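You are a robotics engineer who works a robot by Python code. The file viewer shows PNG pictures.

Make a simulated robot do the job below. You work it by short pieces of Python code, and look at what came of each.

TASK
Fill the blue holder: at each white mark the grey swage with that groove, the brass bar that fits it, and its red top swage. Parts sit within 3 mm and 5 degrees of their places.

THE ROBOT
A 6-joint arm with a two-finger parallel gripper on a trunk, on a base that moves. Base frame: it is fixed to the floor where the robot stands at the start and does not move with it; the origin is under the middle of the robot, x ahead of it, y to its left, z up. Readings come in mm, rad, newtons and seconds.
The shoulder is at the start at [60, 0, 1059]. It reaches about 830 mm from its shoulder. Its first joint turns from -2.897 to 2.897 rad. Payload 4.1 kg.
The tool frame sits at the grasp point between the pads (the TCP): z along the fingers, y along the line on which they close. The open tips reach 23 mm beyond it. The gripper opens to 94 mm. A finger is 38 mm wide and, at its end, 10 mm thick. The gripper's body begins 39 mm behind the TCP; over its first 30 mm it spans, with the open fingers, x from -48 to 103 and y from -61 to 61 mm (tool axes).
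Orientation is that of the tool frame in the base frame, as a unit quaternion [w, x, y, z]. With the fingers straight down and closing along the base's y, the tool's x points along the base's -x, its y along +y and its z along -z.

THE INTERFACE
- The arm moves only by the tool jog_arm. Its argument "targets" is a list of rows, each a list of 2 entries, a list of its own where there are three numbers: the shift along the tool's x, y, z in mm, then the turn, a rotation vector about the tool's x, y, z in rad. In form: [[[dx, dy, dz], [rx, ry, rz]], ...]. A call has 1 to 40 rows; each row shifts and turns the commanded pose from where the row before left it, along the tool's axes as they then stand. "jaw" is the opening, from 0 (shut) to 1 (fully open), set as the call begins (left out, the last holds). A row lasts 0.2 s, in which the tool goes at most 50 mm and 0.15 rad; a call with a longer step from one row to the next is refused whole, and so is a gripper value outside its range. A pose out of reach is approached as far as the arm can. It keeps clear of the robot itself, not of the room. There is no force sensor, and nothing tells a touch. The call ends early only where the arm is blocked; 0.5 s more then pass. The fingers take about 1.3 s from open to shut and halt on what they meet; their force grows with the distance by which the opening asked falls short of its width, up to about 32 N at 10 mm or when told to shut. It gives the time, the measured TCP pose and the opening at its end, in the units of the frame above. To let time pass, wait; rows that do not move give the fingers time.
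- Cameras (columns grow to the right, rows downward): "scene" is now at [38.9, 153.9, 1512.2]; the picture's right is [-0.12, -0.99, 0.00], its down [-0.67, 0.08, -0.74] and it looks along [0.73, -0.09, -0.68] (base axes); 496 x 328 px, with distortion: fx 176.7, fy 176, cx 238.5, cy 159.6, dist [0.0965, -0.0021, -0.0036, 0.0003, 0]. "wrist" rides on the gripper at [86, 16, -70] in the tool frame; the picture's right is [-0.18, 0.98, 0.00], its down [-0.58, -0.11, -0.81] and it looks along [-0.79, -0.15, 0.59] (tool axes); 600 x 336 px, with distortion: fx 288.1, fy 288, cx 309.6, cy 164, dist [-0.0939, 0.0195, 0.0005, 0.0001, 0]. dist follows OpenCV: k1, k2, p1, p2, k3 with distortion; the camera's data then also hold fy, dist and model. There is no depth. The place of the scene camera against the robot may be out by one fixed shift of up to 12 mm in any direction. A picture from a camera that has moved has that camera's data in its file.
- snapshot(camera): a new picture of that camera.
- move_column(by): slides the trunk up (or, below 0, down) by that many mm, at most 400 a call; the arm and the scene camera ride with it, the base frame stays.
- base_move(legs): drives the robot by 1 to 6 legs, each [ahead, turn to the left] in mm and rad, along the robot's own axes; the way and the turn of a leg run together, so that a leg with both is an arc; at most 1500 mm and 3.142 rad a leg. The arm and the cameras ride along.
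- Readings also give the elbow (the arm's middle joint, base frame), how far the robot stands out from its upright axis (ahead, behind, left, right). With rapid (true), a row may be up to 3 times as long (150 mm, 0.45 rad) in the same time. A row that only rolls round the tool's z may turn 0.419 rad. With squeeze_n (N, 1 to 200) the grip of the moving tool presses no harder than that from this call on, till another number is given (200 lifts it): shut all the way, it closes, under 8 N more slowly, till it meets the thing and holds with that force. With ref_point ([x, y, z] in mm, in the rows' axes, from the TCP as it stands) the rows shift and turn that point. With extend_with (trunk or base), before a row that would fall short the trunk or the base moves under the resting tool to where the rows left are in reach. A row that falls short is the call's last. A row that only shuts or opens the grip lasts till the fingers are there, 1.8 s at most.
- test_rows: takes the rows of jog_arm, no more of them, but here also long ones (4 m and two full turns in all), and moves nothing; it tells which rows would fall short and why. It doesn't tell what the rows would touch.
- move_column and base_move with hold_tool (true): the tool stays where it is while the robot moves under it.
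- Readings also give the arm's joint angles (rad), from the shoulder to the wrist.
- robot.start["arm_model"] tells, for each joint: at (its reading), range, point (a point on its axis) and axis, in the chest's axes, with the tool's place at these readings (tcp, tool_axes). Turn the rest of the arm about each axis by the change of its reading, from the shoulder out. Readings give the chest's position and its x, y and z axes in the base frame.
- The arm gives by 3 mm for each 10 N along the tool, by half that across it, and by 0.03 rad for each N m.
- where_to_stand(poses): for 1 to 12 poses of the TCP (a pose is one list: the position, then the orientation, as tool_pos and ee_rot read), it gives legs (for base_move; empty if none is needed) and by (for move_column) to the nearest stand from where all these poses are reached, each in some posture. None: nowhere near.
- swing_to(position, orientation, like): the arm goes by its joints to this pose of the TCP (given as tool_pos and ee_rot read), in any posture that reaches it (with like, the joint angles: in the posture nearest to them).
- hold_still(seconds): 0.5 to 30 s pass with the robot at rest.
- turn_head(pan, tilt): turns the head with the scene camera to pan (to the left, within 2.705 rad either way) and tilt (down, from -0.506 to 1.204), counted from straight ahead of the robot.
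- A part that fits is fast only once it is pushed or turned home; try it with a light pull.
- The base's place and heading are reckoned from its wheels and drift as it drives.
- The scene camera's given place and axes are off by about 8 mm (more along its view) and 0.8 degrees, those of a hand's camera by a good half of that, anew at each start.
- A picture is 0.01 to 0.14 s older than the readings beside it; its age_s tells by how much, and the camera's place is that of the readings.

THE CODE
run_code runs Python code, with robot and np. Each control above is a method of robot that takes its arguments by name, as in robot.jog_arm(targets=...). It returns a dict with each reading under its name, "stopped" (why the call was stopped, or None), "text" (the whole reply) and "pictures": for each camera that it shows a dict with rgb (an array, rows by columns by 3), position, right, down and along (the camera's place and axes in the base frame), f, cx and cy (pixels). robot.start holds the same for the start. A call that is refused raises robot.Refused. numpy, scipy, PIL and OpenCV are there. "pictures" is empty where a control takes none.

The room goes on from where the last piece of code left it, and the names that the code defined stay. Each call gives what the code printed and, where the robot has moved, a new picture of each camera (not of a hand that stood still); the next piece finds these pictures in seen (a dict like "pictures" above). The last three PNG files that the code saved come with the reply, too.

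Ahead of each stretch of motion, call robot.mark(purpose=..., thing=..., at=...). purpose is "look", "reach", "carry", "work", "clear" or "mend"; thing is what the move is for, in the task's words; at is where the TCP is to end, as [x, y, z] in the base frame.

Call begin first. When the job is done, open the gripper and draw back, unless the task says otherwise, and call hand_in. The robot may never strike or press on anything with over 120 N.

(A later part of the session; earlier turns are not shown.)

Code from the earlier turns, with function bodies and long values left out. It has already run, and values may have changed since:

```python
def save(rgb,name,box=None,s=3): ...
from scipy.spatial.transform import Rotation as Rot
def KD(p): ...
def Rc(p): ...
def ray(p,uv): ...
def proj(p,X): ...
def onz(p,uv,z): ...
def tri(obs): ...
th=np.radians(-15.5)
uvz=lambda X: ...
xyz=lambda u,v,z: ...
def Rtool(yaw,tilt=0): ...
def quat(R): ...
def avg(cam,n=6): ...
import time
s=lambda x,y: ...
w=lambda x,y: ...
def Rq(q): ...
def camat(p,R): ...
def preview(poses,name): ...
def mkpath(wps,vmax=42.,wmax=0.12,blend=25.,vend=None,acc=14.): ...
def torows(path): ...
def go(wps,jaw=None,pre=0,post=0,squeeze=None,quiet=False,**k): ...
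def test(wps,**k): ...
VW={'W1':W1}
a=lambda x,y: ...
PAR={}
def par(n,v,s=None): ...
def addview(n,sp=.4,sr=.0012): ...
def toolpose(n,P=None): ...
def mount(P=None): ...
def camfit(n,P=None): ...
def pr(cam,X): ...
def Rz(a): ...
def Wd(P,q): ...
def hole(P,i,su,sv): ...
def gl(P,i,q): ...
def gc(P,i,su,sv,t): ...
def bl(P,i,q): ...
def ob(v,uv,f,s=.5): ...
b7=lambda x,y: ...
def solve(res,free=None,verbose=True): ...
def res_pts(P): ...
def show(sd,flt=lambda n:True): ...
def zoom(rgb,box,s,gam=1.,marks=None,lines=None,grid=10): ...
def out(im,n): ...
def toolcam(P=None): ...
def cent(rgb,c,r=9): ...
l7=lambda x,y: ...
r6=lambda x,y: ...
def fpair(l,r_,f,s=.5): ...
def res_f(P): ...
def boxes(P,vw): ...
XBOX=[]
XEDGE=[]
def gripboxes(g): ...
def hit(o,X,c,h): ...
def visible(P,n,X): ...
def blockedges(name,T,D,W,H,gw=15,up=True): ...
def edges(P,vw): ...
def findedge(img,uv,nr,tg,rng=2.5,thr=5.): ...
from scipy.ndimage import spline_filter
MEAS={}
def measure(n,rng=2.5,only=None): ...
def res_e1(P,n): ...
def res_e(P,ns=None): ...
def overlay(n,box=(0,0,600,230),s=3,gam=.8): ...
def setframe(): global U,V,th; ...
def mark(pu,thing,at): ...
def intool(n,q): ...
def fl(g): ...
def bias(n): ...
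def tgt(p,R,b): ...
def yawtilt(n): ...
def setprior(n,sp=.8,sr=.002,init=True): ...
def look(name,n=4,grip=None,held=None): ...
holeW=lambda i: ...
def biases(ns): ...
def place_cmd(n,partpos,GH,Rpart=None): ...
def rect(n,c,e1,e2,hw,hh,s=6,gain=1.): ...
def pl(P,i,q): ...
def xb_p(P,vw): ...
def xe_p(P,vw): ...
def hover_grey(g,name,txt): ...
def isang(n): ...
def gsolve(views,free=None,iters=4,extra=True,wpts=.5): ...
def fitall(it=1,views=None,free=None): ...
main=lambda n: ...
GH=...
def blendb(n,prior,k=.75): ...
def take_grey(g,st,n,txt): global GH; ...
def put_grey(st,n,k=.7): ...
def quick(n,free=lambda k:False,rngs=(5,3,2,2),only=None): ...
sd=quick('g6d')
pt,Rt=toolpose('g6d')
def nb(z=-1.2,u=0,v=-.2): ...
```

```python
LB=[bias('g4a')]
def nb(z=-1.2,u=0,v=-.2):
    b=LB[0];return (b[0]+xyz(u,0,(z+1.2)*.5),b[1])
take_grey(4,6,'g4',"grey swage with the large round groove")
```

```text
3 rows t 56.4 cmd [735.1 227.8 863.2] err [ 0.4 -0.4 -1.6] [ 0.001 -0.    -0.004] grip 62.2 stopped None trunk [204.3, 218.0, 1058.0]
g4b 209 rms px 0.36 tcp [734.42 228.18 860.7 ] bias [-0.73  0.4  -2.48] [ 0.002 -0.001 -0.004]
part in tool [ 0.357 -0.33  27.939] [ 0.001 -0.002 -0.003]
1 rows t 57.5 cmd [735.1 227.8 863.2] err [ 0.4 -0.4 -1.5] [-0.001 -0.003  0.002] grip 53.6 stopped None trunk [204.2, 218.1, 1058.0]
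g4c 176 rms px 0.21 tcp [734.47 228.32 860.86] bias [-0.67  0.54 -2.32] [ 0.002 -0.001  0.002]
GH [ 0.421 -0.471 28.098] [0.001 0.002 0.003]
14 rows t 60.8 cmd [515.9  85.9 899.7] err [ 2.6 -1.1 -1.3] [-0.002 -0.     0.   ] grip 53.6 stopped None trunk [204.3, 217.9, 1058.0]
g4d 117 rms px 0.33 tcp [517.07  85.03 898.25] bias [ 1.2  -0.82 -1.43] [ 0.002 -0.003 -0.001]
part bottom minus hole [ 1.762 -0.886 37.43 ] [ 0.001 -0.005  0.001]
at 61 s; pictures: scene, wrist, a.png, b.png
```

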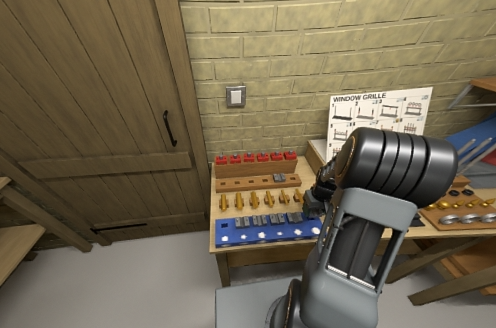

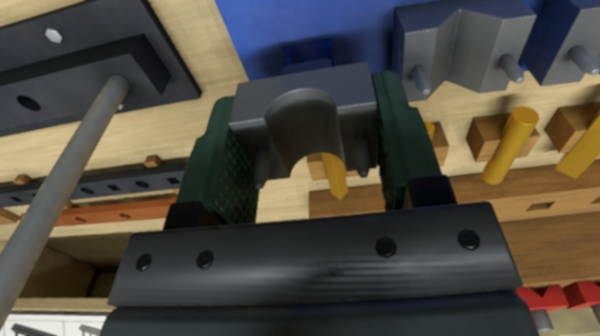

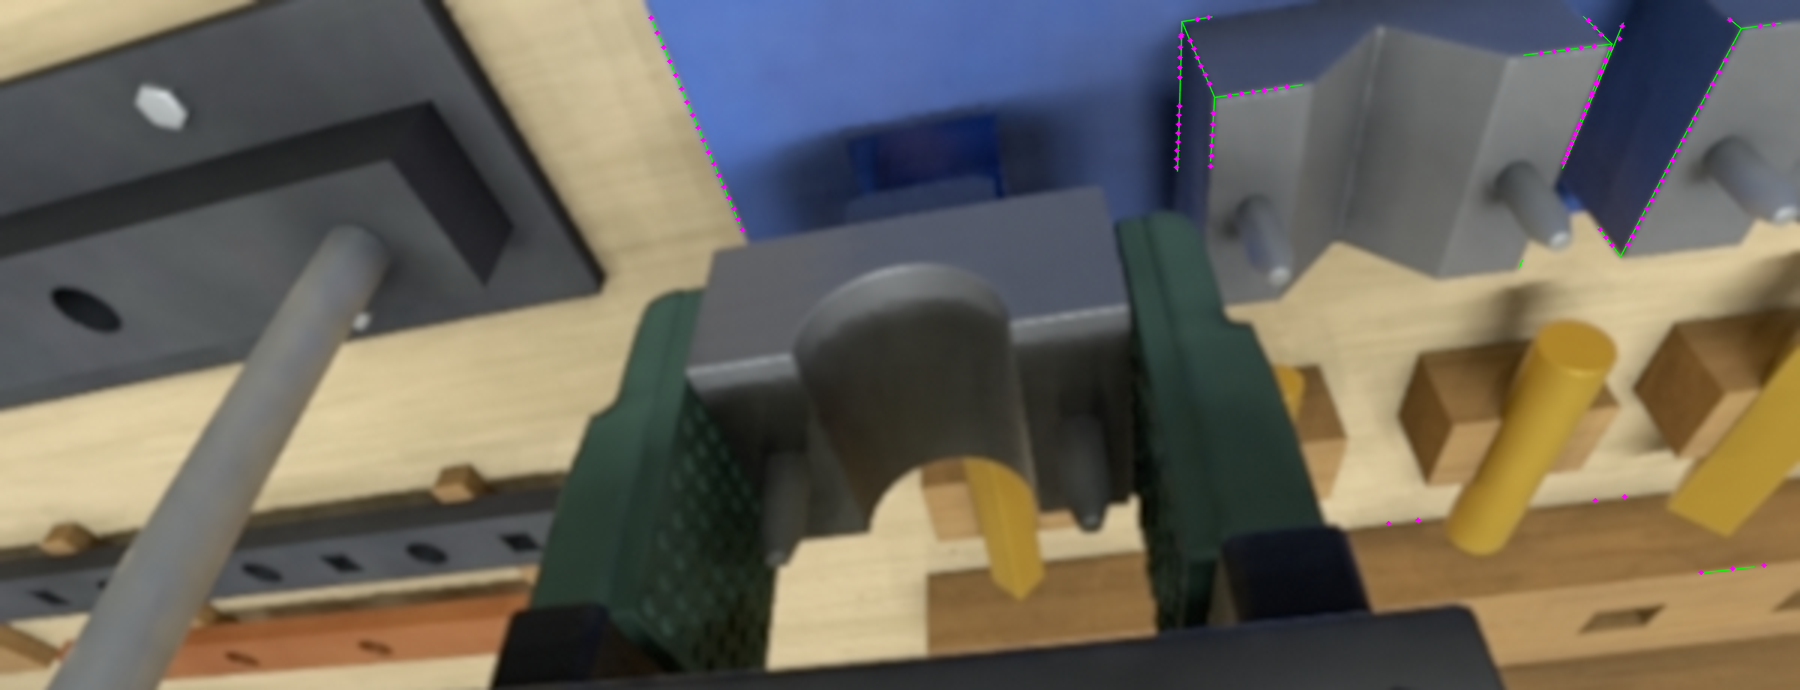

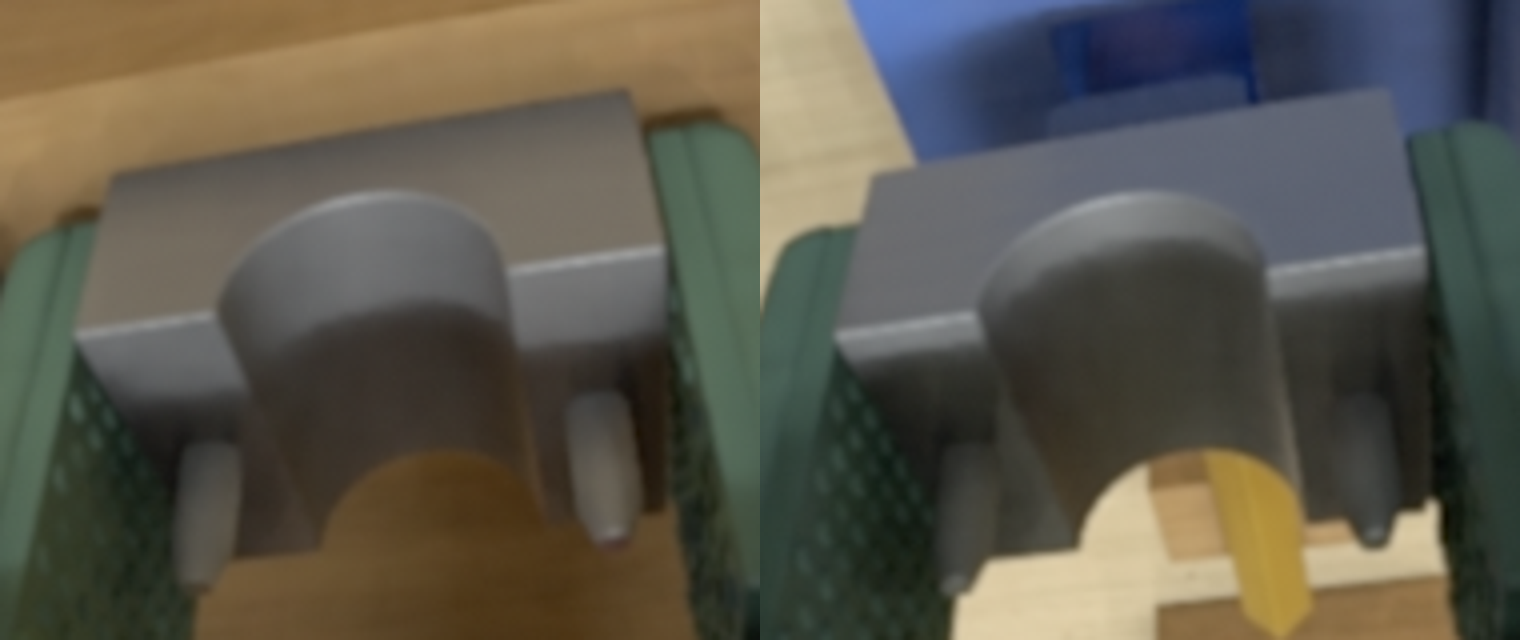

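```python
n='g4d';VW[n]['gone'].discard('h6');quick(n);pt,Rt=toolpose(n);print(uvz(pt+Rt@GH[0]-holeW(6)))
out(overlay(n,(250,20,380,90),10,.6),'a.png')
```

```text
g4d 135 rms px 0.39 tcp [519.64  85.28 898.31] bias [ 3.77 -0.57 -1.37] [ 0.    -0.001  0.004]
[ 4.274 -0.69  37.489]
at 61 s; pictures: a.png
```

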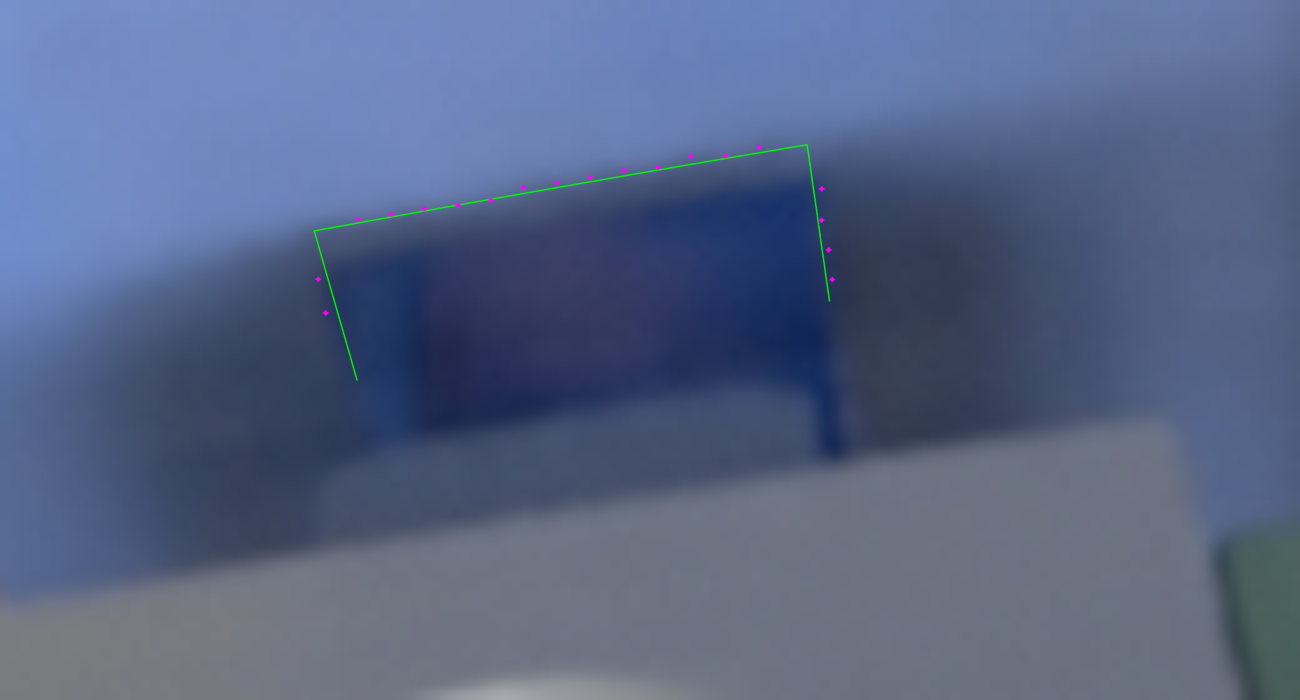

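```python
VW[n]['gone'].add('h6');setprior(n)
for i in (4,5): PAR[f'pu{i}_']=515.7;PAR[f'py{i}_']=0;PAR[f'pv{i}_']=hole(PAR,i,0,0)[1]
quick(n)
vs=['g6d','g6e','g2d','g2e','g4d']
for _ in range(2):
    for k in vs: measure(k,2.)
    sd=gsolve(vs,lambda k:'.' in k or (k[:2] in('pu','pv','py') and k.endswith('_')),extra=False)
show(sd,lambda k:'.' not in k)
pt,Rt=toolpose(n);print(uvz(pt+Rt@GH[0]-holeW(6)))
L=[pr(camfit(n),Wd(PAR,np.array([hole(PAR,6,*c) for c in [(-1,-1),(-1,1),(1,1),(1,-1),(-1,-1)]])))]
out(zoom(VW[n]['rgb'],(250,20,380,90),10,.6,lines=L),'a.png')
```

```text
g4d 117 rms px 0.33 tcp [517.07  85.03 898.25] bias [ 1.2  -0.82 -1.43] [ 0.002 -0.003 -0.001]
pu1_=515.09±0.70  pv1_=440.86±0.70  py1_=0±0.015  pu2_=514.79±0.08  pv2_=369.39±0.09  py2_=0.0003684±0.0014  pu3_=515.70±0.09  pv3_=298.97±0.10  py3_=-0.00311±0.0016  pu4_=516.24±0.17  pv4_=227.76±0.13  py4_=-0.004856±0.0045  pu5_=515.95±0.05  pv5_=156.52±0.07  py5_=0.001161±0.0011  pu6_=515.09±0.70  pv6_=85.70±0.70  py6_=0±0.015
[ 2.41  -0.615 37.721]
at 61 s; pictures: a.png
```

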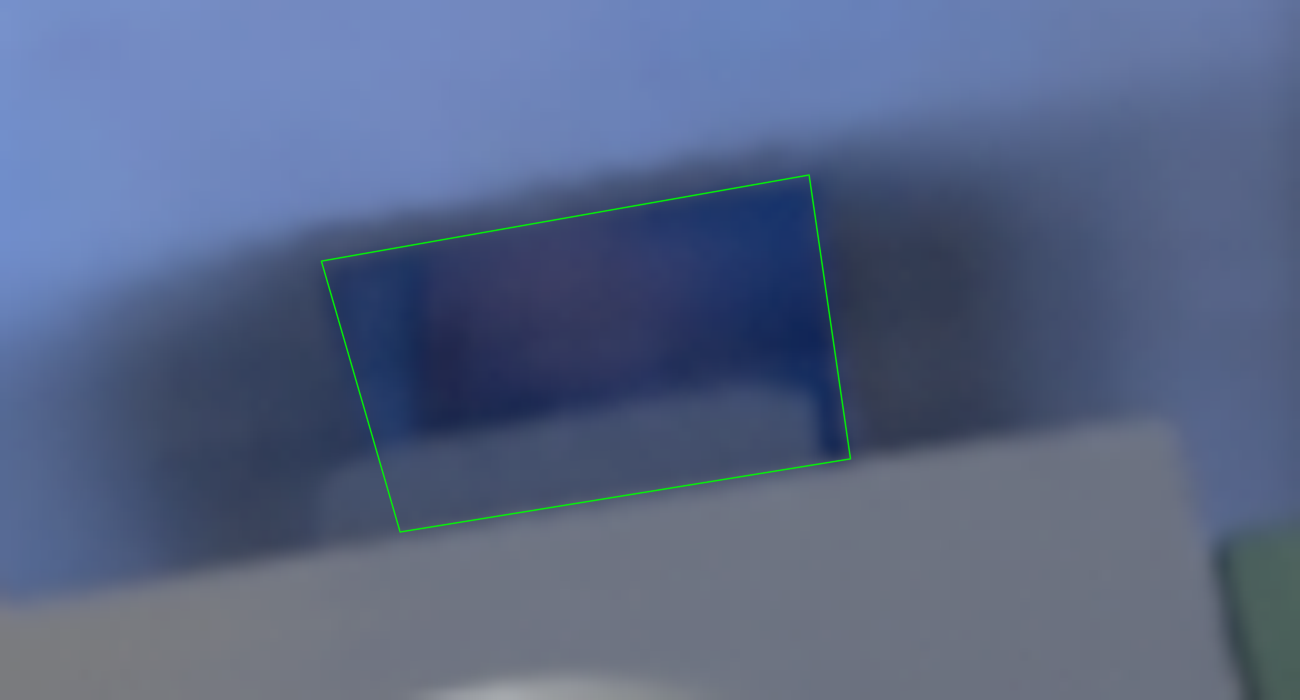

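```python
LB[0]=(.5*(bias('g4d')[0]+bias('g4b')[0]),bias('g4d')[1])
if put_grey(6,'g4',.9): hover_grey(5,'g5a',"grey swage with the medium round groove")
```

```text
5 rows t 62.0 cmd [513.7  86.4 861. ] err [ 2.5 -1.5  0.1] [-0.002 -0.     0.   ] grip 53.8 stopped None trunk [204.1, 218.0, 1058.1]
g4e 118 rms px 0.43 tcp [514.89  85.22 860.44] bias [ 1.19 -1.19 -0.51] [-0.     0.002 -0.002]
part bottom minus hole [-0.563 -0.757 -0.375]
11 rows t 65.6 cmd [733.6 156.9 890.6] err [ 1.5  0.5 -1.4] [ 0.    -0.001  0.003] grip 61.9 stopped None trunk [204.4, 218.0, 1058.0]
g5a 115 rms px 0.18 tcp [733.55 157.26 888.13] bias [-0.02  0.31 -2.43] [-0.     0.001  0.003]
part in tool [-0.806 -0.324 55.371] [-0.001  0.004  0.003]
at 66 s; pictures: scene, wrist, b.png, a.png
```

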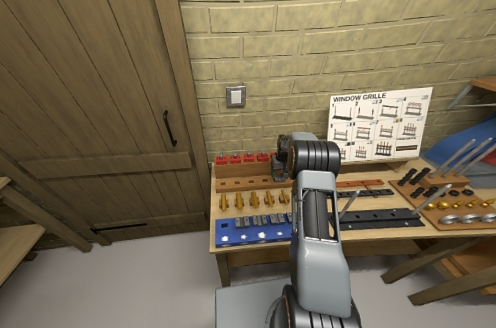

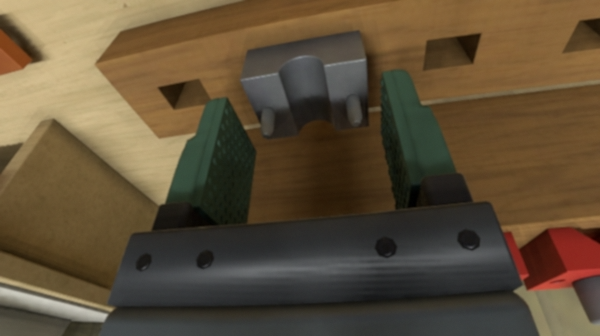

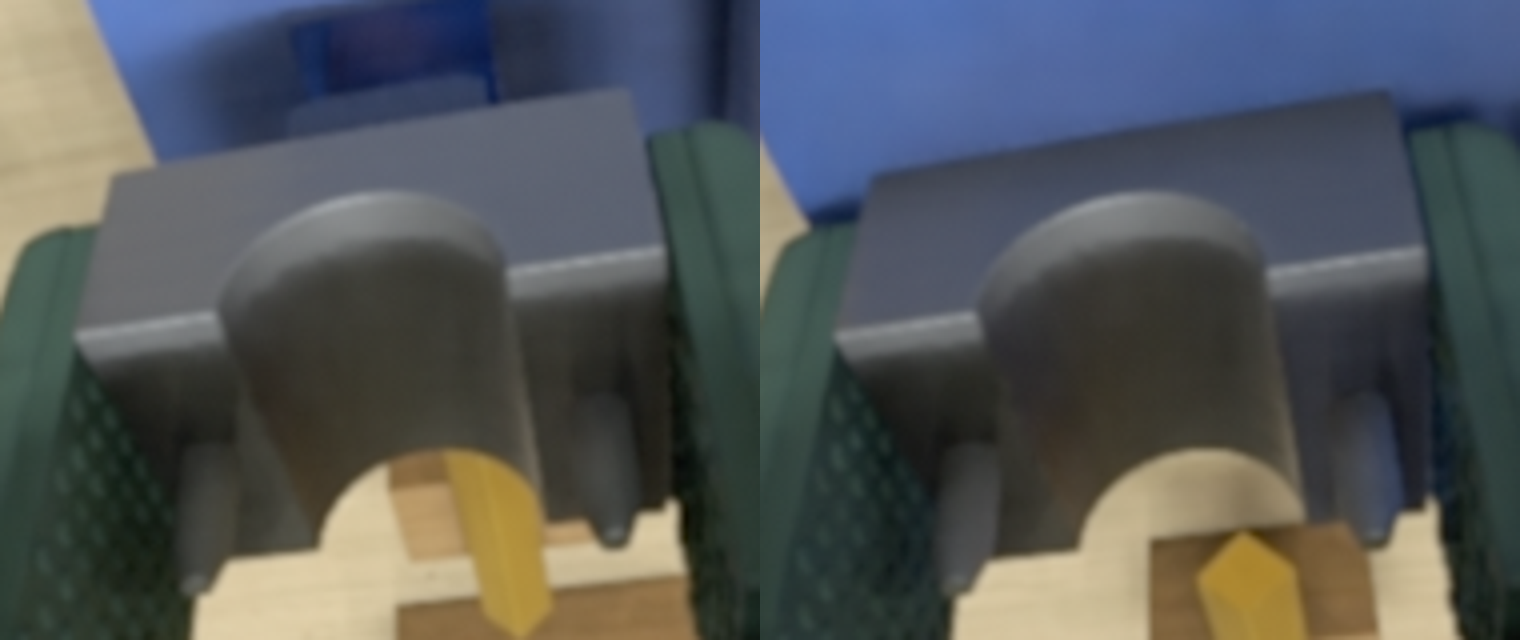

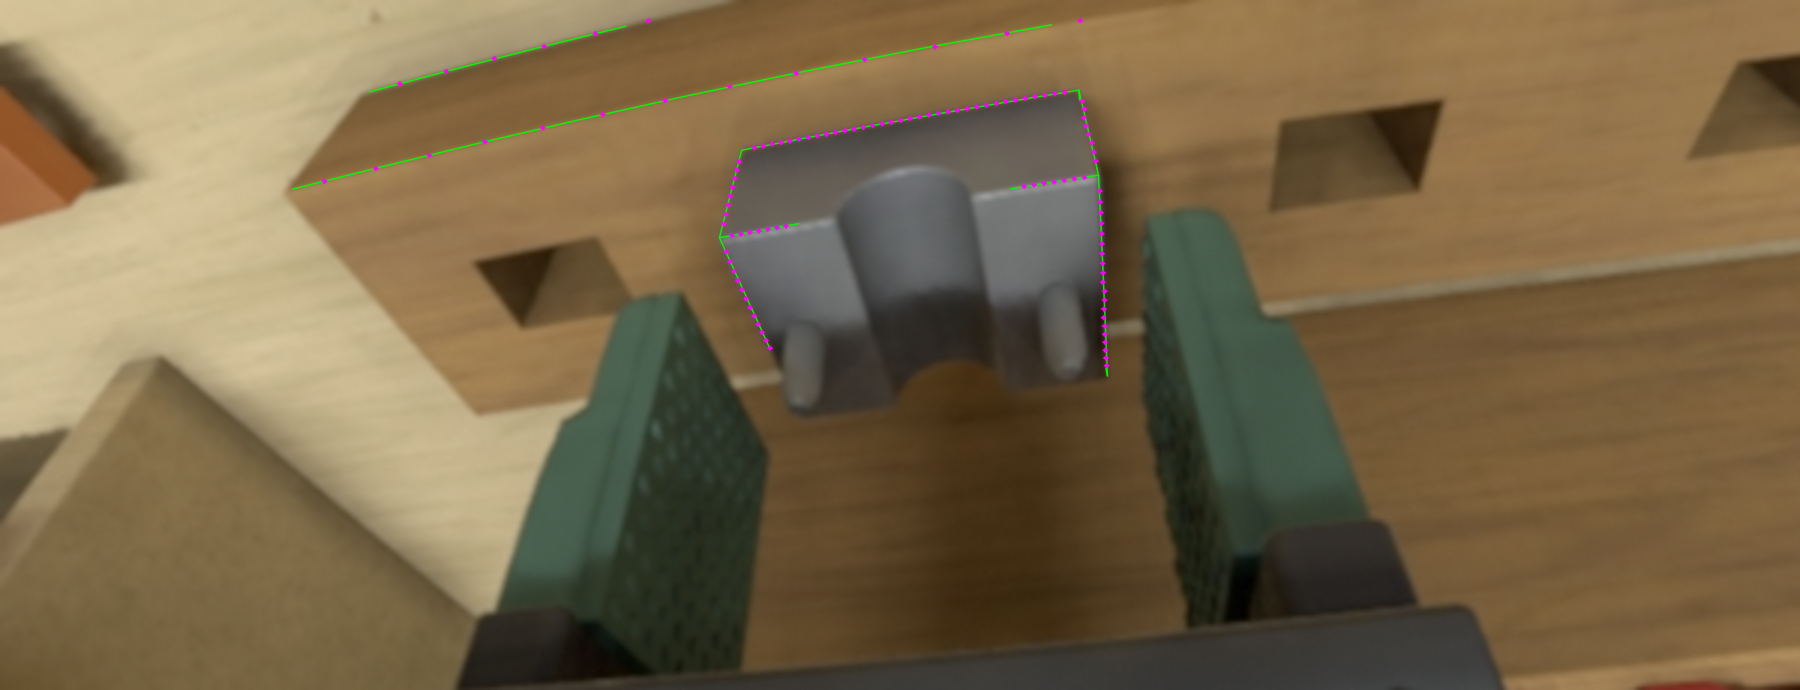

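```python
LB[0]=bias('g5a')
PLV=['g6d','g6e','g2d','g2e','g4d','g4e']
def joint(vs,free=lambda k:False,it=2):
    for _ in range(it):
        for k in vs: measure(k,2.)
        sd=gsolve(vs,lambda k:'.' in k or free(k) or (k[:2] in('pu','pv','py') and k.endswith('_')),extra=False,iters=3)
    return sd
if take_grey(5,1,'g5',"grey swage with the medium round groove"):
    n='g5d';PLV.append(n);sd=joint(PLV);show(sd,lambda k:'.' not in k)
    pt,Rt=toolpose(n);print(uvz(pt+Rt@GH[0]-holeW(1)))
    L=[pr(camfit(n),Wd(PAR,np.array([hole(PAR,1,*c) for c in [(-1,-1),(-1,1),(1,1),(1,-1),(-1,-1)]])))]
    out(zoom(VW[n]['rgb'],(250,20,380,90),8,.6,lines=L),'c.png')
```

```text
3 rows t 66.7 cmd [734.2 156.6 863. ] err [ 1.5 -1.5 -0.4] [-0.002  0.001  0.006] grip 61.9 stopped None trunk [204.2, 218.1, 1058.0]
g5b 131 rms px 0.28 tcp [734.54 155.99 862.  ] bias [ 0.37 -0.59 -0.96] [-0.001  0.005  0.006]
part in tool [ 0.292  0.929 29.24 ] [-0.001  0.003  0.003]
1 rows t 67.9 cmd [734.2 156.6 863. ] err [-0.   0.  -0.1] [-0.003  0.003 -0.   ] grip 53.9 stopped None trunk [204.2, 218.1, 1058.0]
g5c 83 rms px 0.52 tcp [733.45 156.63 863.48] bias [-0.72  0.05  0.52] [-0.002  0.005  0.001]
GH [-0.816  0.313 30.716] [-0.002 -0.004 -0.002]
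16 rows t 71.5 cmd [513.8 440.9 902.1] err [ 2.2  0.4 -0.5] [-0.001  0.001  0.002] grip 53.9 stopped None trunk [204.6, 218.1, 1058.0]
g5d 179 rms px 0.23 tcp [515.39 442.28 901.33] bias [ 1.57  1.4  -0.74] [-0.001 -0.002  0.004]
part bottom minus hole [ 1.101  1.081 37.896] [-0.    -0.003  0.001]
pu1_=515.09±0.70  pv1_=440.86±0.70  py1_=0±0.015  pu2_=514.76±0.08  pv2_=369.39±0.08  py2_=0.001978±0.0012  pu3_=515.77±0.08  pv3_=299.04±0.09  py3_=-0.003995±0.0013  pu4_=516.16±0.10  pv4_=227.71±0.10  py4_=-0.002246±0.0024  pu5_=515.96±0.05  pv5_=156.52±0.07  py5_=0.0002006±0.001  pu6_=515.09±0.70  pv6_=85.70±0.70  py6_=0±0.015
[ 1.378  1.    38.236]
at 71 s; pictures: scene, wrist, a.png, b.png, c.png
```

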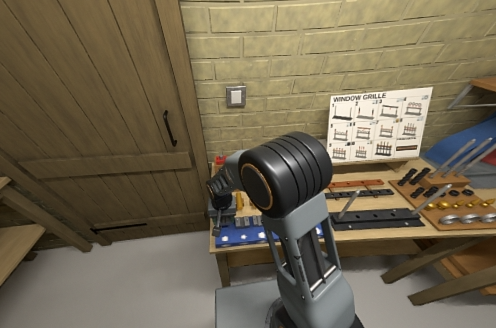

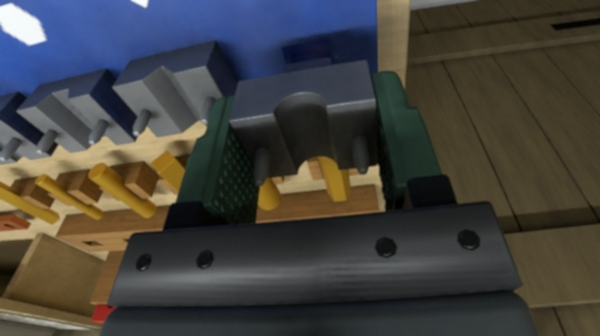

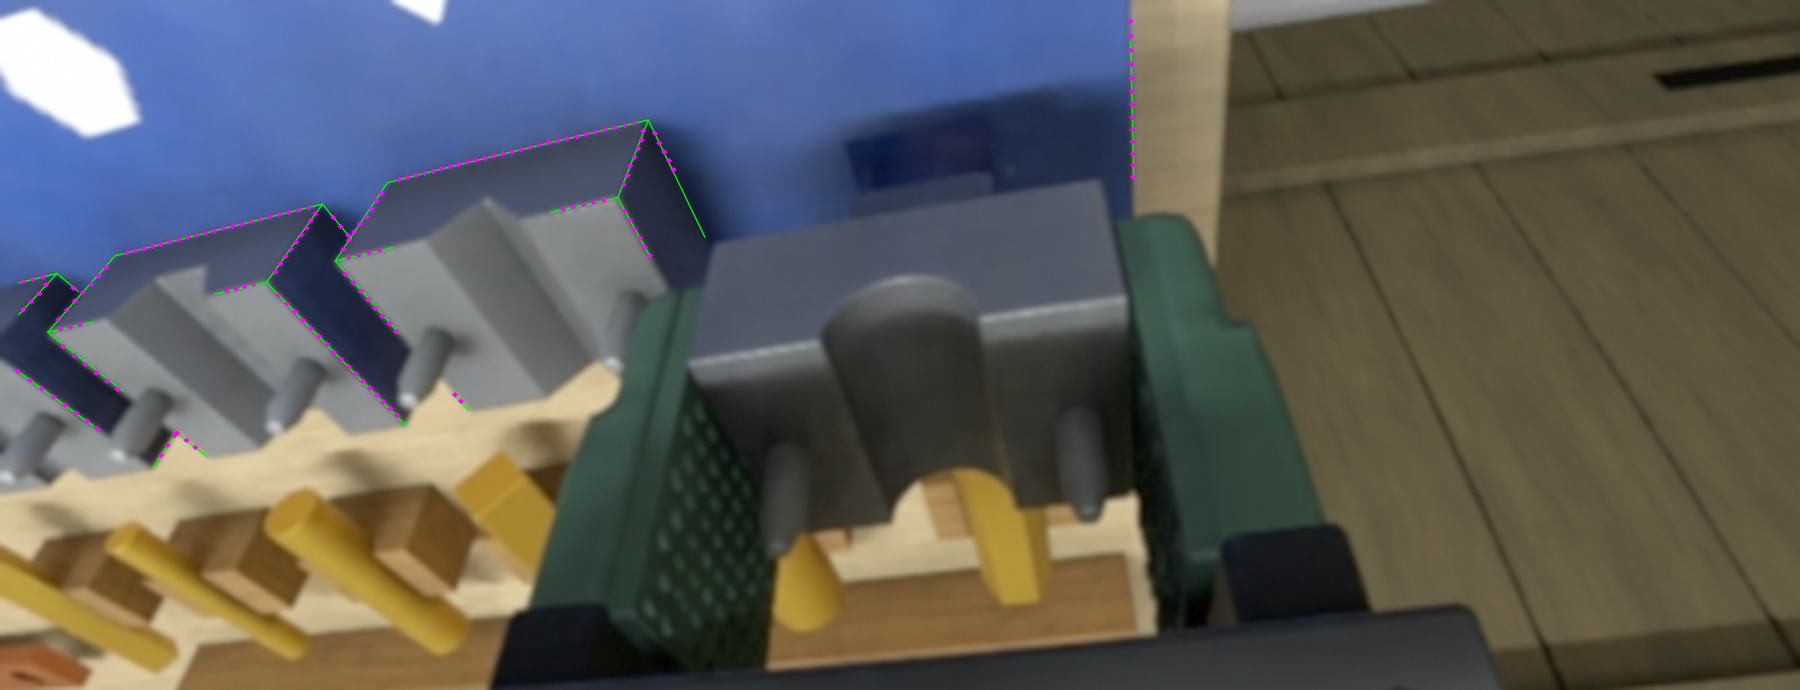

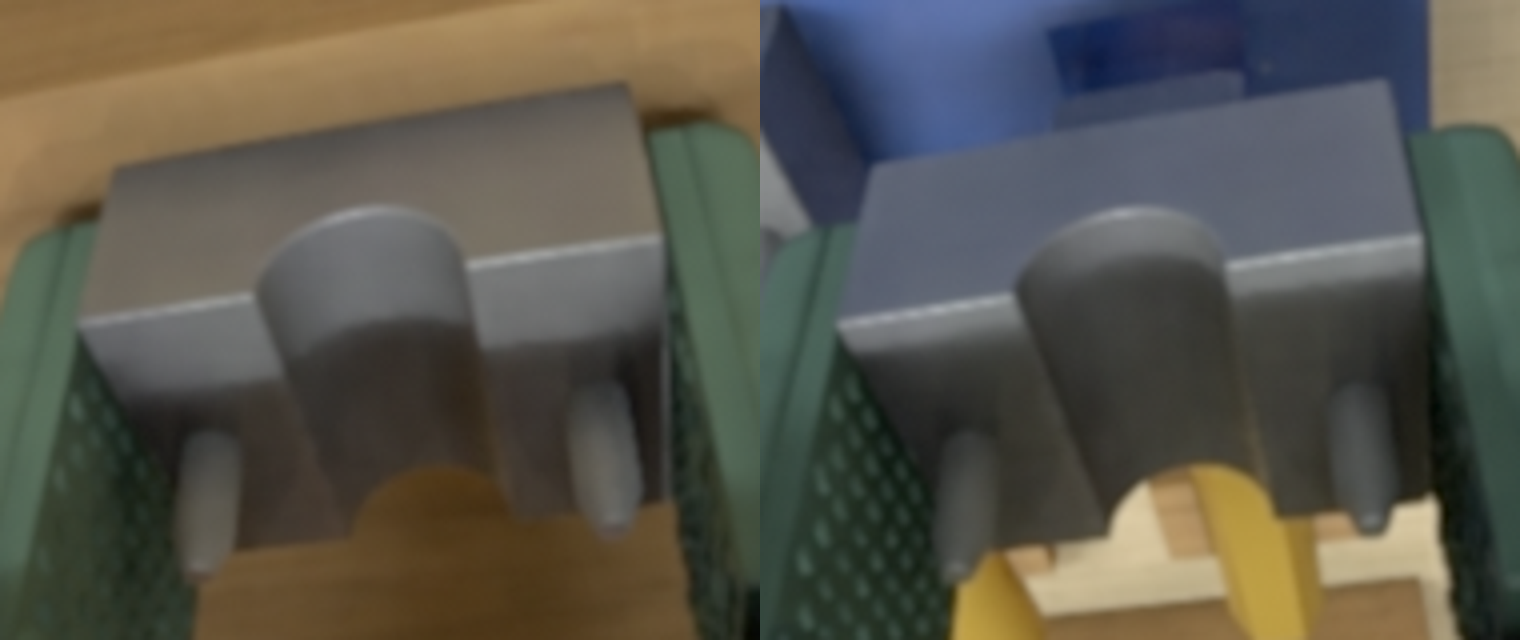

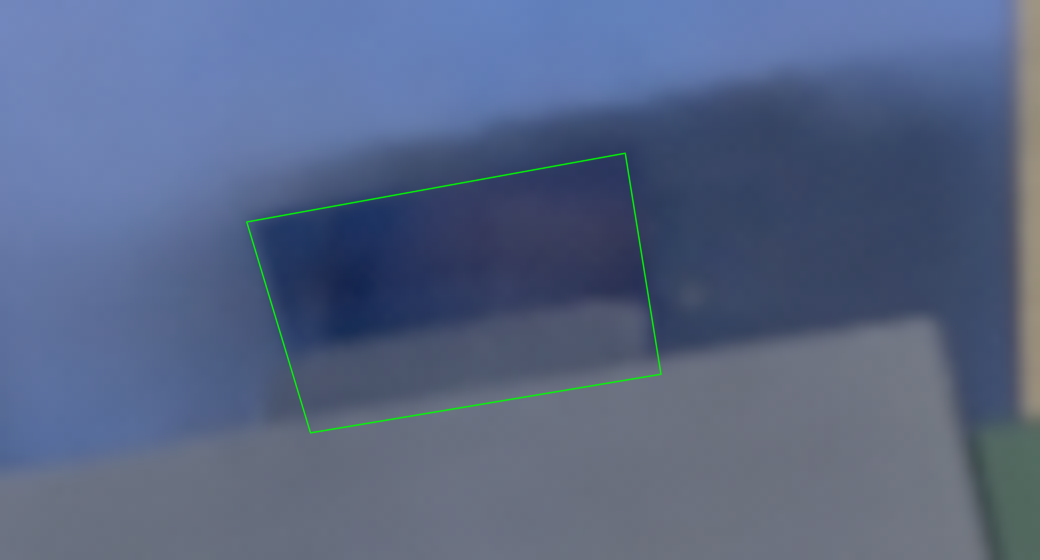

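```python
GH=(np.array([.2,-.28,29.4]),Rtool(th).T@Rtool(th))
print(put_grey(1,'g5',.8));PLV.append('g5e')
```

```text
5 rows t 72.7 cmd [513.5 440.1 861.5] err [1.4 0.4 1.7] [ 0.001 -0.001  0.002] grip 53.7 stopped None trunk [204.1, 218.1, 1058.2]
g5e 150 rms px 0.29 tcp [514.79 440.95 861.98] bias [1.26 0.87 0.46] [ 0.001 -0.001  0.004]
part bottom minus hole [-0.556 -0.203 -0.135]
True
at 73 s; pictures: scene, wrist, b.png
```

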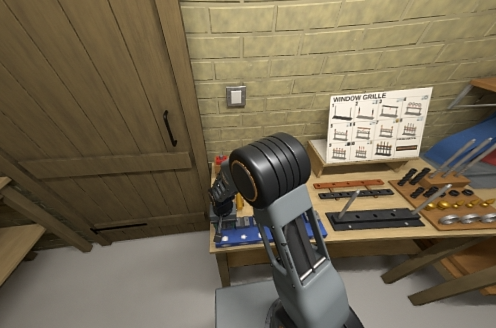

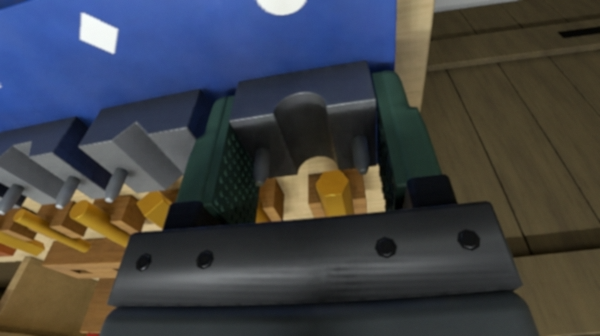

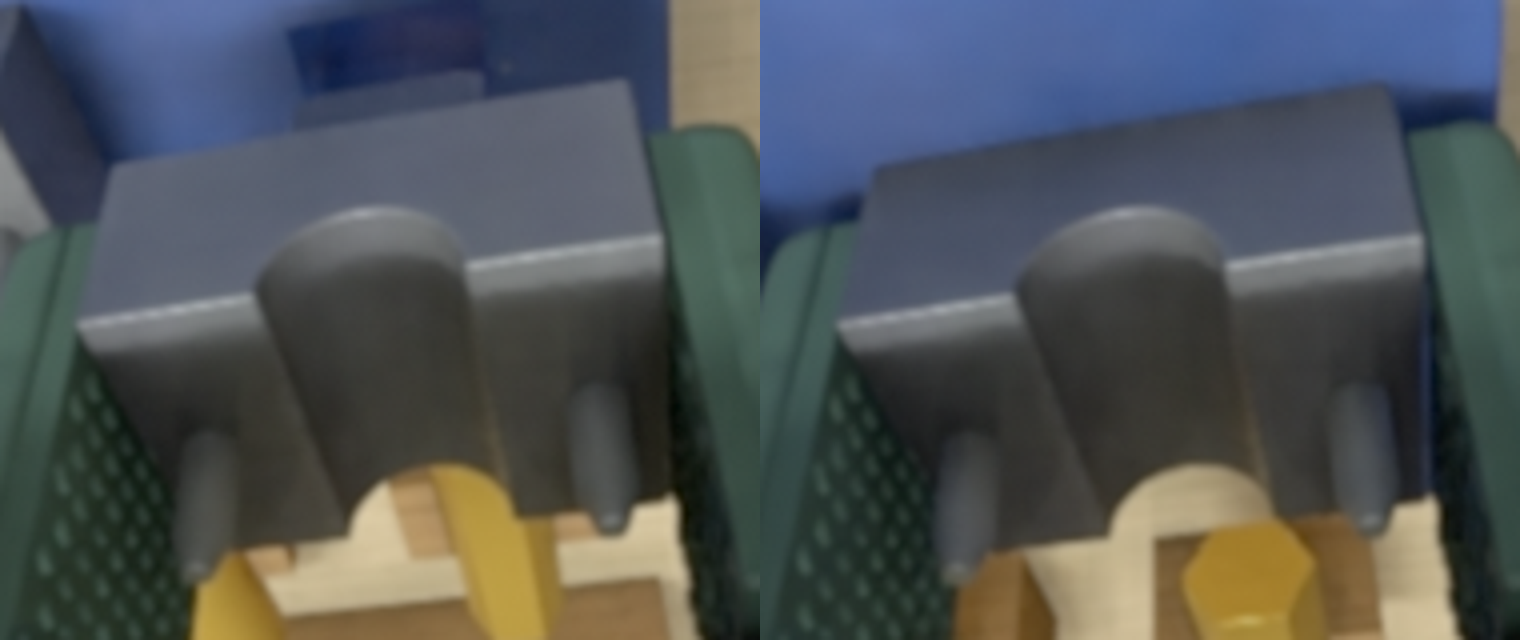

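```python
SH={1:'hex',2:'rnd',3:'dia',4:'rnd',5:'rnd',6:'dia'}
for i,r_ in {1:11.5,2:12.5,3:12.7,4:9,5:6,6:8.5}.items(): par(f'br{i}_',r_,1.)
for i in range(1,7):
    PAR[f'bu{i}_']=630.;PAR[f'bz{i}_']=826.5;PAR[f'bv{i}_']=hole(PAR,i,0,0)[1];PAR[f'by{i}_']=0.
    par(f'bu{i}_',630,3);par(f'bz{i}_',826.5,2);par(f'bv{i}_',hole(PAR,i,0,0)[1],2)
def section(sh,r_):
    m={'hex':6,'dia':4,'rnd':20}[sh];t=np.arange(m)*2*np.pi/m;return np.c_[np.cos(t),np.sin(t)]*r_
def baredges(name,T,sh,r_,L,o):
    """o: camera in the bar's frame"""
    S=section(sh,r_);m=len(S);mid=.5*(S+np.roll(S,-1,0));vis=((o[1:]-mid)*mid).sum(1)>0
    E={};F=T(np.c_[np.full(m,-L/2),S]);Bk=T(np.c_[np.full(m,L/2),S])
    for k in range(m):
        j=(k+1)%m
        if vis[k]!=vis[k-1]: E[f'{name}s{k}']=(F[k],Bk[k])
        if sh=='rnd' and k%2: continue
        for nm,X,face in(('f',F,o[0]<-L/2),('b',Bk,o[0]>L/2)):
            if face!=vis[k] or (face and sh!='rnd'):
                if sh=='rnd':
                    t=X[j]-X[k];c=(X[j]+X[k])/2+(T(np.r_[0,mid[k]*.0124][None])[0]-T(np.zeros((1,3)))[0]);E[f'{name}{nm}o{k}']=(c-t/2,c+t/2)
                else: E[f'{name}{nm}{k}']=(X[k],X[j])
    return E
def vcam(vw):
    if 'o' not in vw: vw['o']=vw['position']@Rz(PAR['psi'])
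    return vw['o']
BARS=[True]
def xe_b(P,vw):
    E={}
    if not vw.get('bars'): return E
    for i in range(1,7):
        if f'b{i}' not in vw['gone']:
            E.update(baredges(f'b{i}',lambda q:bl(P,i,q),SH[i],P[f'br{i}_'],P['bL'],vcam(vw)-np.array([630,441-71*(i-1),826.5])))
    return E
def boxes(P,vw):
    Bx=[('H',np.array([(P['hu0']+P['hu1'])/2,(P['hv0']+P['hv1'])/2,P['hz']-16]),0,np.array([(P['hu1']-P['hu0'])/2,(P['hv1']-P['hv0'])/2,16])),
        ('R',np.array([P['gu0']+30,(P['gv0']+P['gv1'])/2,P['gz']-16]),0,np.array([30,(P['gv1']-P['gv0'])/2,16]))]
    for i in range(1,7):
        if f'g{i}' not in vw['gone']:
            Bx.append(('G',gl(P,i,[0,0,P['H']/2]),P[f'gy{i}_'],np.array([P['D'],P['W'],P['H']])/2))
            for sv in(-1,1): Bx.append(('G',gl(P,i,[0,sv*P['pv'],P['H']+P['pH']/2]),0,np.array([4,4,P['pH']/2+1])))
        if f'b{i}' not in vw['gone']: r_=P[f'br{i}_']+1.5;Bx.append((f'b{i}',bl(P,i,[0,0,0]),0,np.array([41,r_,r_])))
        Bx.append(('C',np.array([630,hole(P,i,0,0)[1],812]),0,np.array([17,22,13])))
        if f'P{i}' in vw['gone']:
            Bx.append(('P',pl(P,i,[0,0,P['H']/2]),P[f'py{i}_'],np.array([P['D'],P['W'],P['H']])/2))
            for sv in(-1,1): Bx.append(('P',pl(P,i,[0,sv*P['pv'],P['H']+P['pH']/2]),0,np.array([4,4,P['pH']/2+1])))
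            if f'Q{i}' in vw['gone']: r_=P[f'br{BAR_OF[i]}_']+1.5;Bx.append((f'q{i}',pl(P,i,[0,0,P['H']]),0,np.array([42,r_,r_])))
    for f in XBOX: Bx+=f(P,vw)
    return Bx
BAR_OF={1:4,2:6,3:1,4:5,5:3,6:2}
XBOX[:]=[];XEDGE[:]=[xe_p,xe_b]
def visible(P,n,X,K=None):
    vw=VW[n];cam=camfit(n,P); o=cam[0]@Rz(P['psi']); ok=np.ones(len(X),bool)
    own=np.array([k[:2] for k in K]) if K is not None else np.full(len(X),'')
    for tag,c,y,h in boxes(P,vw):
        R=Rz(y); ok&=~(hit((o-c)@R,(X-c)@R,np.zeros(3),h-.25)&(own!=tag))
    pt,Rt=toolpose(n,P); Xt=(Wd(P,X)-pt)@Rt; ot=mount(P)[0]
    for c,h in gripboxes(vw['grip'])+vw.get('held',[]): ok&=~hit(ot,Xt,c,h)
    uv=pr(cam,Wd(P,X)); Y=(Wd(P,X)-cam[0])@cam[1]
    return ok&(uv[:,0]>5)&(uv[:,0]<594)&(uv[:,1]>5)&(uv[:,1]<330)&(Y[:,2]>20)&(np.abs(Y[:,0]/Y[:,2])<1.4)&(np.abs(Y[:,1]/Y[:,2])<.8)
def measure(n,rng=2.5,only=None):
    vw=VW[n];P=PAR;cam=camfit(n)
    if 'sp' not in vw: vw['sp']=[spline_filter(vw['rgb'][...,c].astype(float),3) for c in range(3)]
    E=edges(P,vw);K=[];T=[]
    for k,(p,q) in E.items():
        if (only and not only(k)) or any(k.startswith(x) for x in vw.get('skip',[])): continue
        if k[3:4]=='o': K.append(k);T.append(.5);continue
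        Lp=np.linalg.norm(q-p)*288/np.linalg.norm(Wd(P,(p+q)/2)-cam[0])
        uvp=pr(cam,Wd(P,np.array([p,q])))
        if np.abs(uvp).max()<1500: Lp=min(Lp,np.linalg.norm(uvp[1]-uvp[0]))
        if Lp<7: continue
        m=int(np.clip((Lp-5)/3,1,40)); tt=2.8/Lp+(1-5.6/Lp)*(np.arange(m)+.5)/m
        K+=[k]*m;T+=list(tt)
    K=np.array(K);T=np.array(T);Pp=np.array([E[k][0] for k in K]);Q=np.array([E[k][1] for k in K])
    X=Pp+(Q-Pp)*T[:,None];ok=visible(P,n,X,K);K,T,X,Pp,Q=K[ok],T[ok],X[ok],Pp[ok],Q[ok]
    uv=pr(cam,Wd(P,X));tg=pr(cam,Wd(P,X+(Q-Pp)*1e-3))-uv;tg/=np.linalg.norm(tg,axis=1)[:,None];nr=tg[:,::-1]*[1,-1]
    d,ok,g=findedge(vw['sp'],uv,nr,tg,rng)
    ks=sorted(set(K[ok]));idx=np.array([ks.index(k) for k in K[ok]],int);cnt=np.bincount(idx)
    MEAS[n]=dict(ks=ks,idx=idx,T=T[ok],uv=(uv+nr*d[:,None])[ok],nr=nr[ok],s=.3*np.sqrt(np.maximum(cnt[idx]/3,1))*np.sqrt(1+(10/g[ok])**2))
def overlay(n,box=(0,0,600,230),s=3,gam=.8):
    cam=camfit(n);Ls=[]
    for k,(p,q) in edges(PAR,VW[n]).items():
        X=p+(q-p)*np.linspace(0,1,24)[:,None];ok=visible(PAR,n,X,[k]*24);uv=pr(cam,Wd(PAR,X))
        Ls+=[uv[j:j+2] for j in range(23) if ok[j] and ok[j+1]]
    return zoom(VW[n]['rgb'],box,s,gam,lines=Ls,marks=MEAS[n]['uv'] if n in MEAS else None)
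BV=['W1','A','B','F','G','g1d','g6d','g2d','g4d','g5d']
for k in BV: VW[k]['bars']=True
t0=time.time()
for rng in (3,2):
    for k in BV: measure(k,rng)
    sd=gsolve(BV,lambda k:k=='bL' or (k[0]=='b' and k.endswith('_')),extra=False,iters=3)
print(time.time()-t0);show(sd)
out(overlay('B'),'a.png');out(overlay('g5d'),'b.png');out(overlay('g1d'),'c.png')
```

```text
8.987372159957886
bL=78.71±0.13  bu1_=631.25±0.28  bv1_=442.60±0.25  bz1_=824.57±0.26  by1_=0.0004219±0.003  bu2_=629.54±0.17  bv2_=369.73±0.10  bz2_=826.74±0.14  by2_=0.005607±0.002  bu3_=629.97±0.11  bv3_=299.08±0.06  bz3_=826.07±0.07  by3_=-0.00388±0.0018  bu4_=630.04±0.11  bv4_=227.82±0.06  bz4_=826.29±0.08  by4_=0.001582±0.002  bu5_=629.22±0.15  bv5_=157.40±0.14  bz5_=826.90±0.12  by5_=-0.004296±0.0029  bu6_=629.19±0.18  bv6_=86.40±0.19  bz6_=826.44±0.12  by6_=0.003579±0.0038  br1_=11.57±0.06  br2_=12.56±0.05  br3_=12.74±0.05  br4_=8.983±0.047  br5_=5.894±0.051  br6_=8.142±0.062
at 73 s; pictures: a.png, b.png, c.png
```

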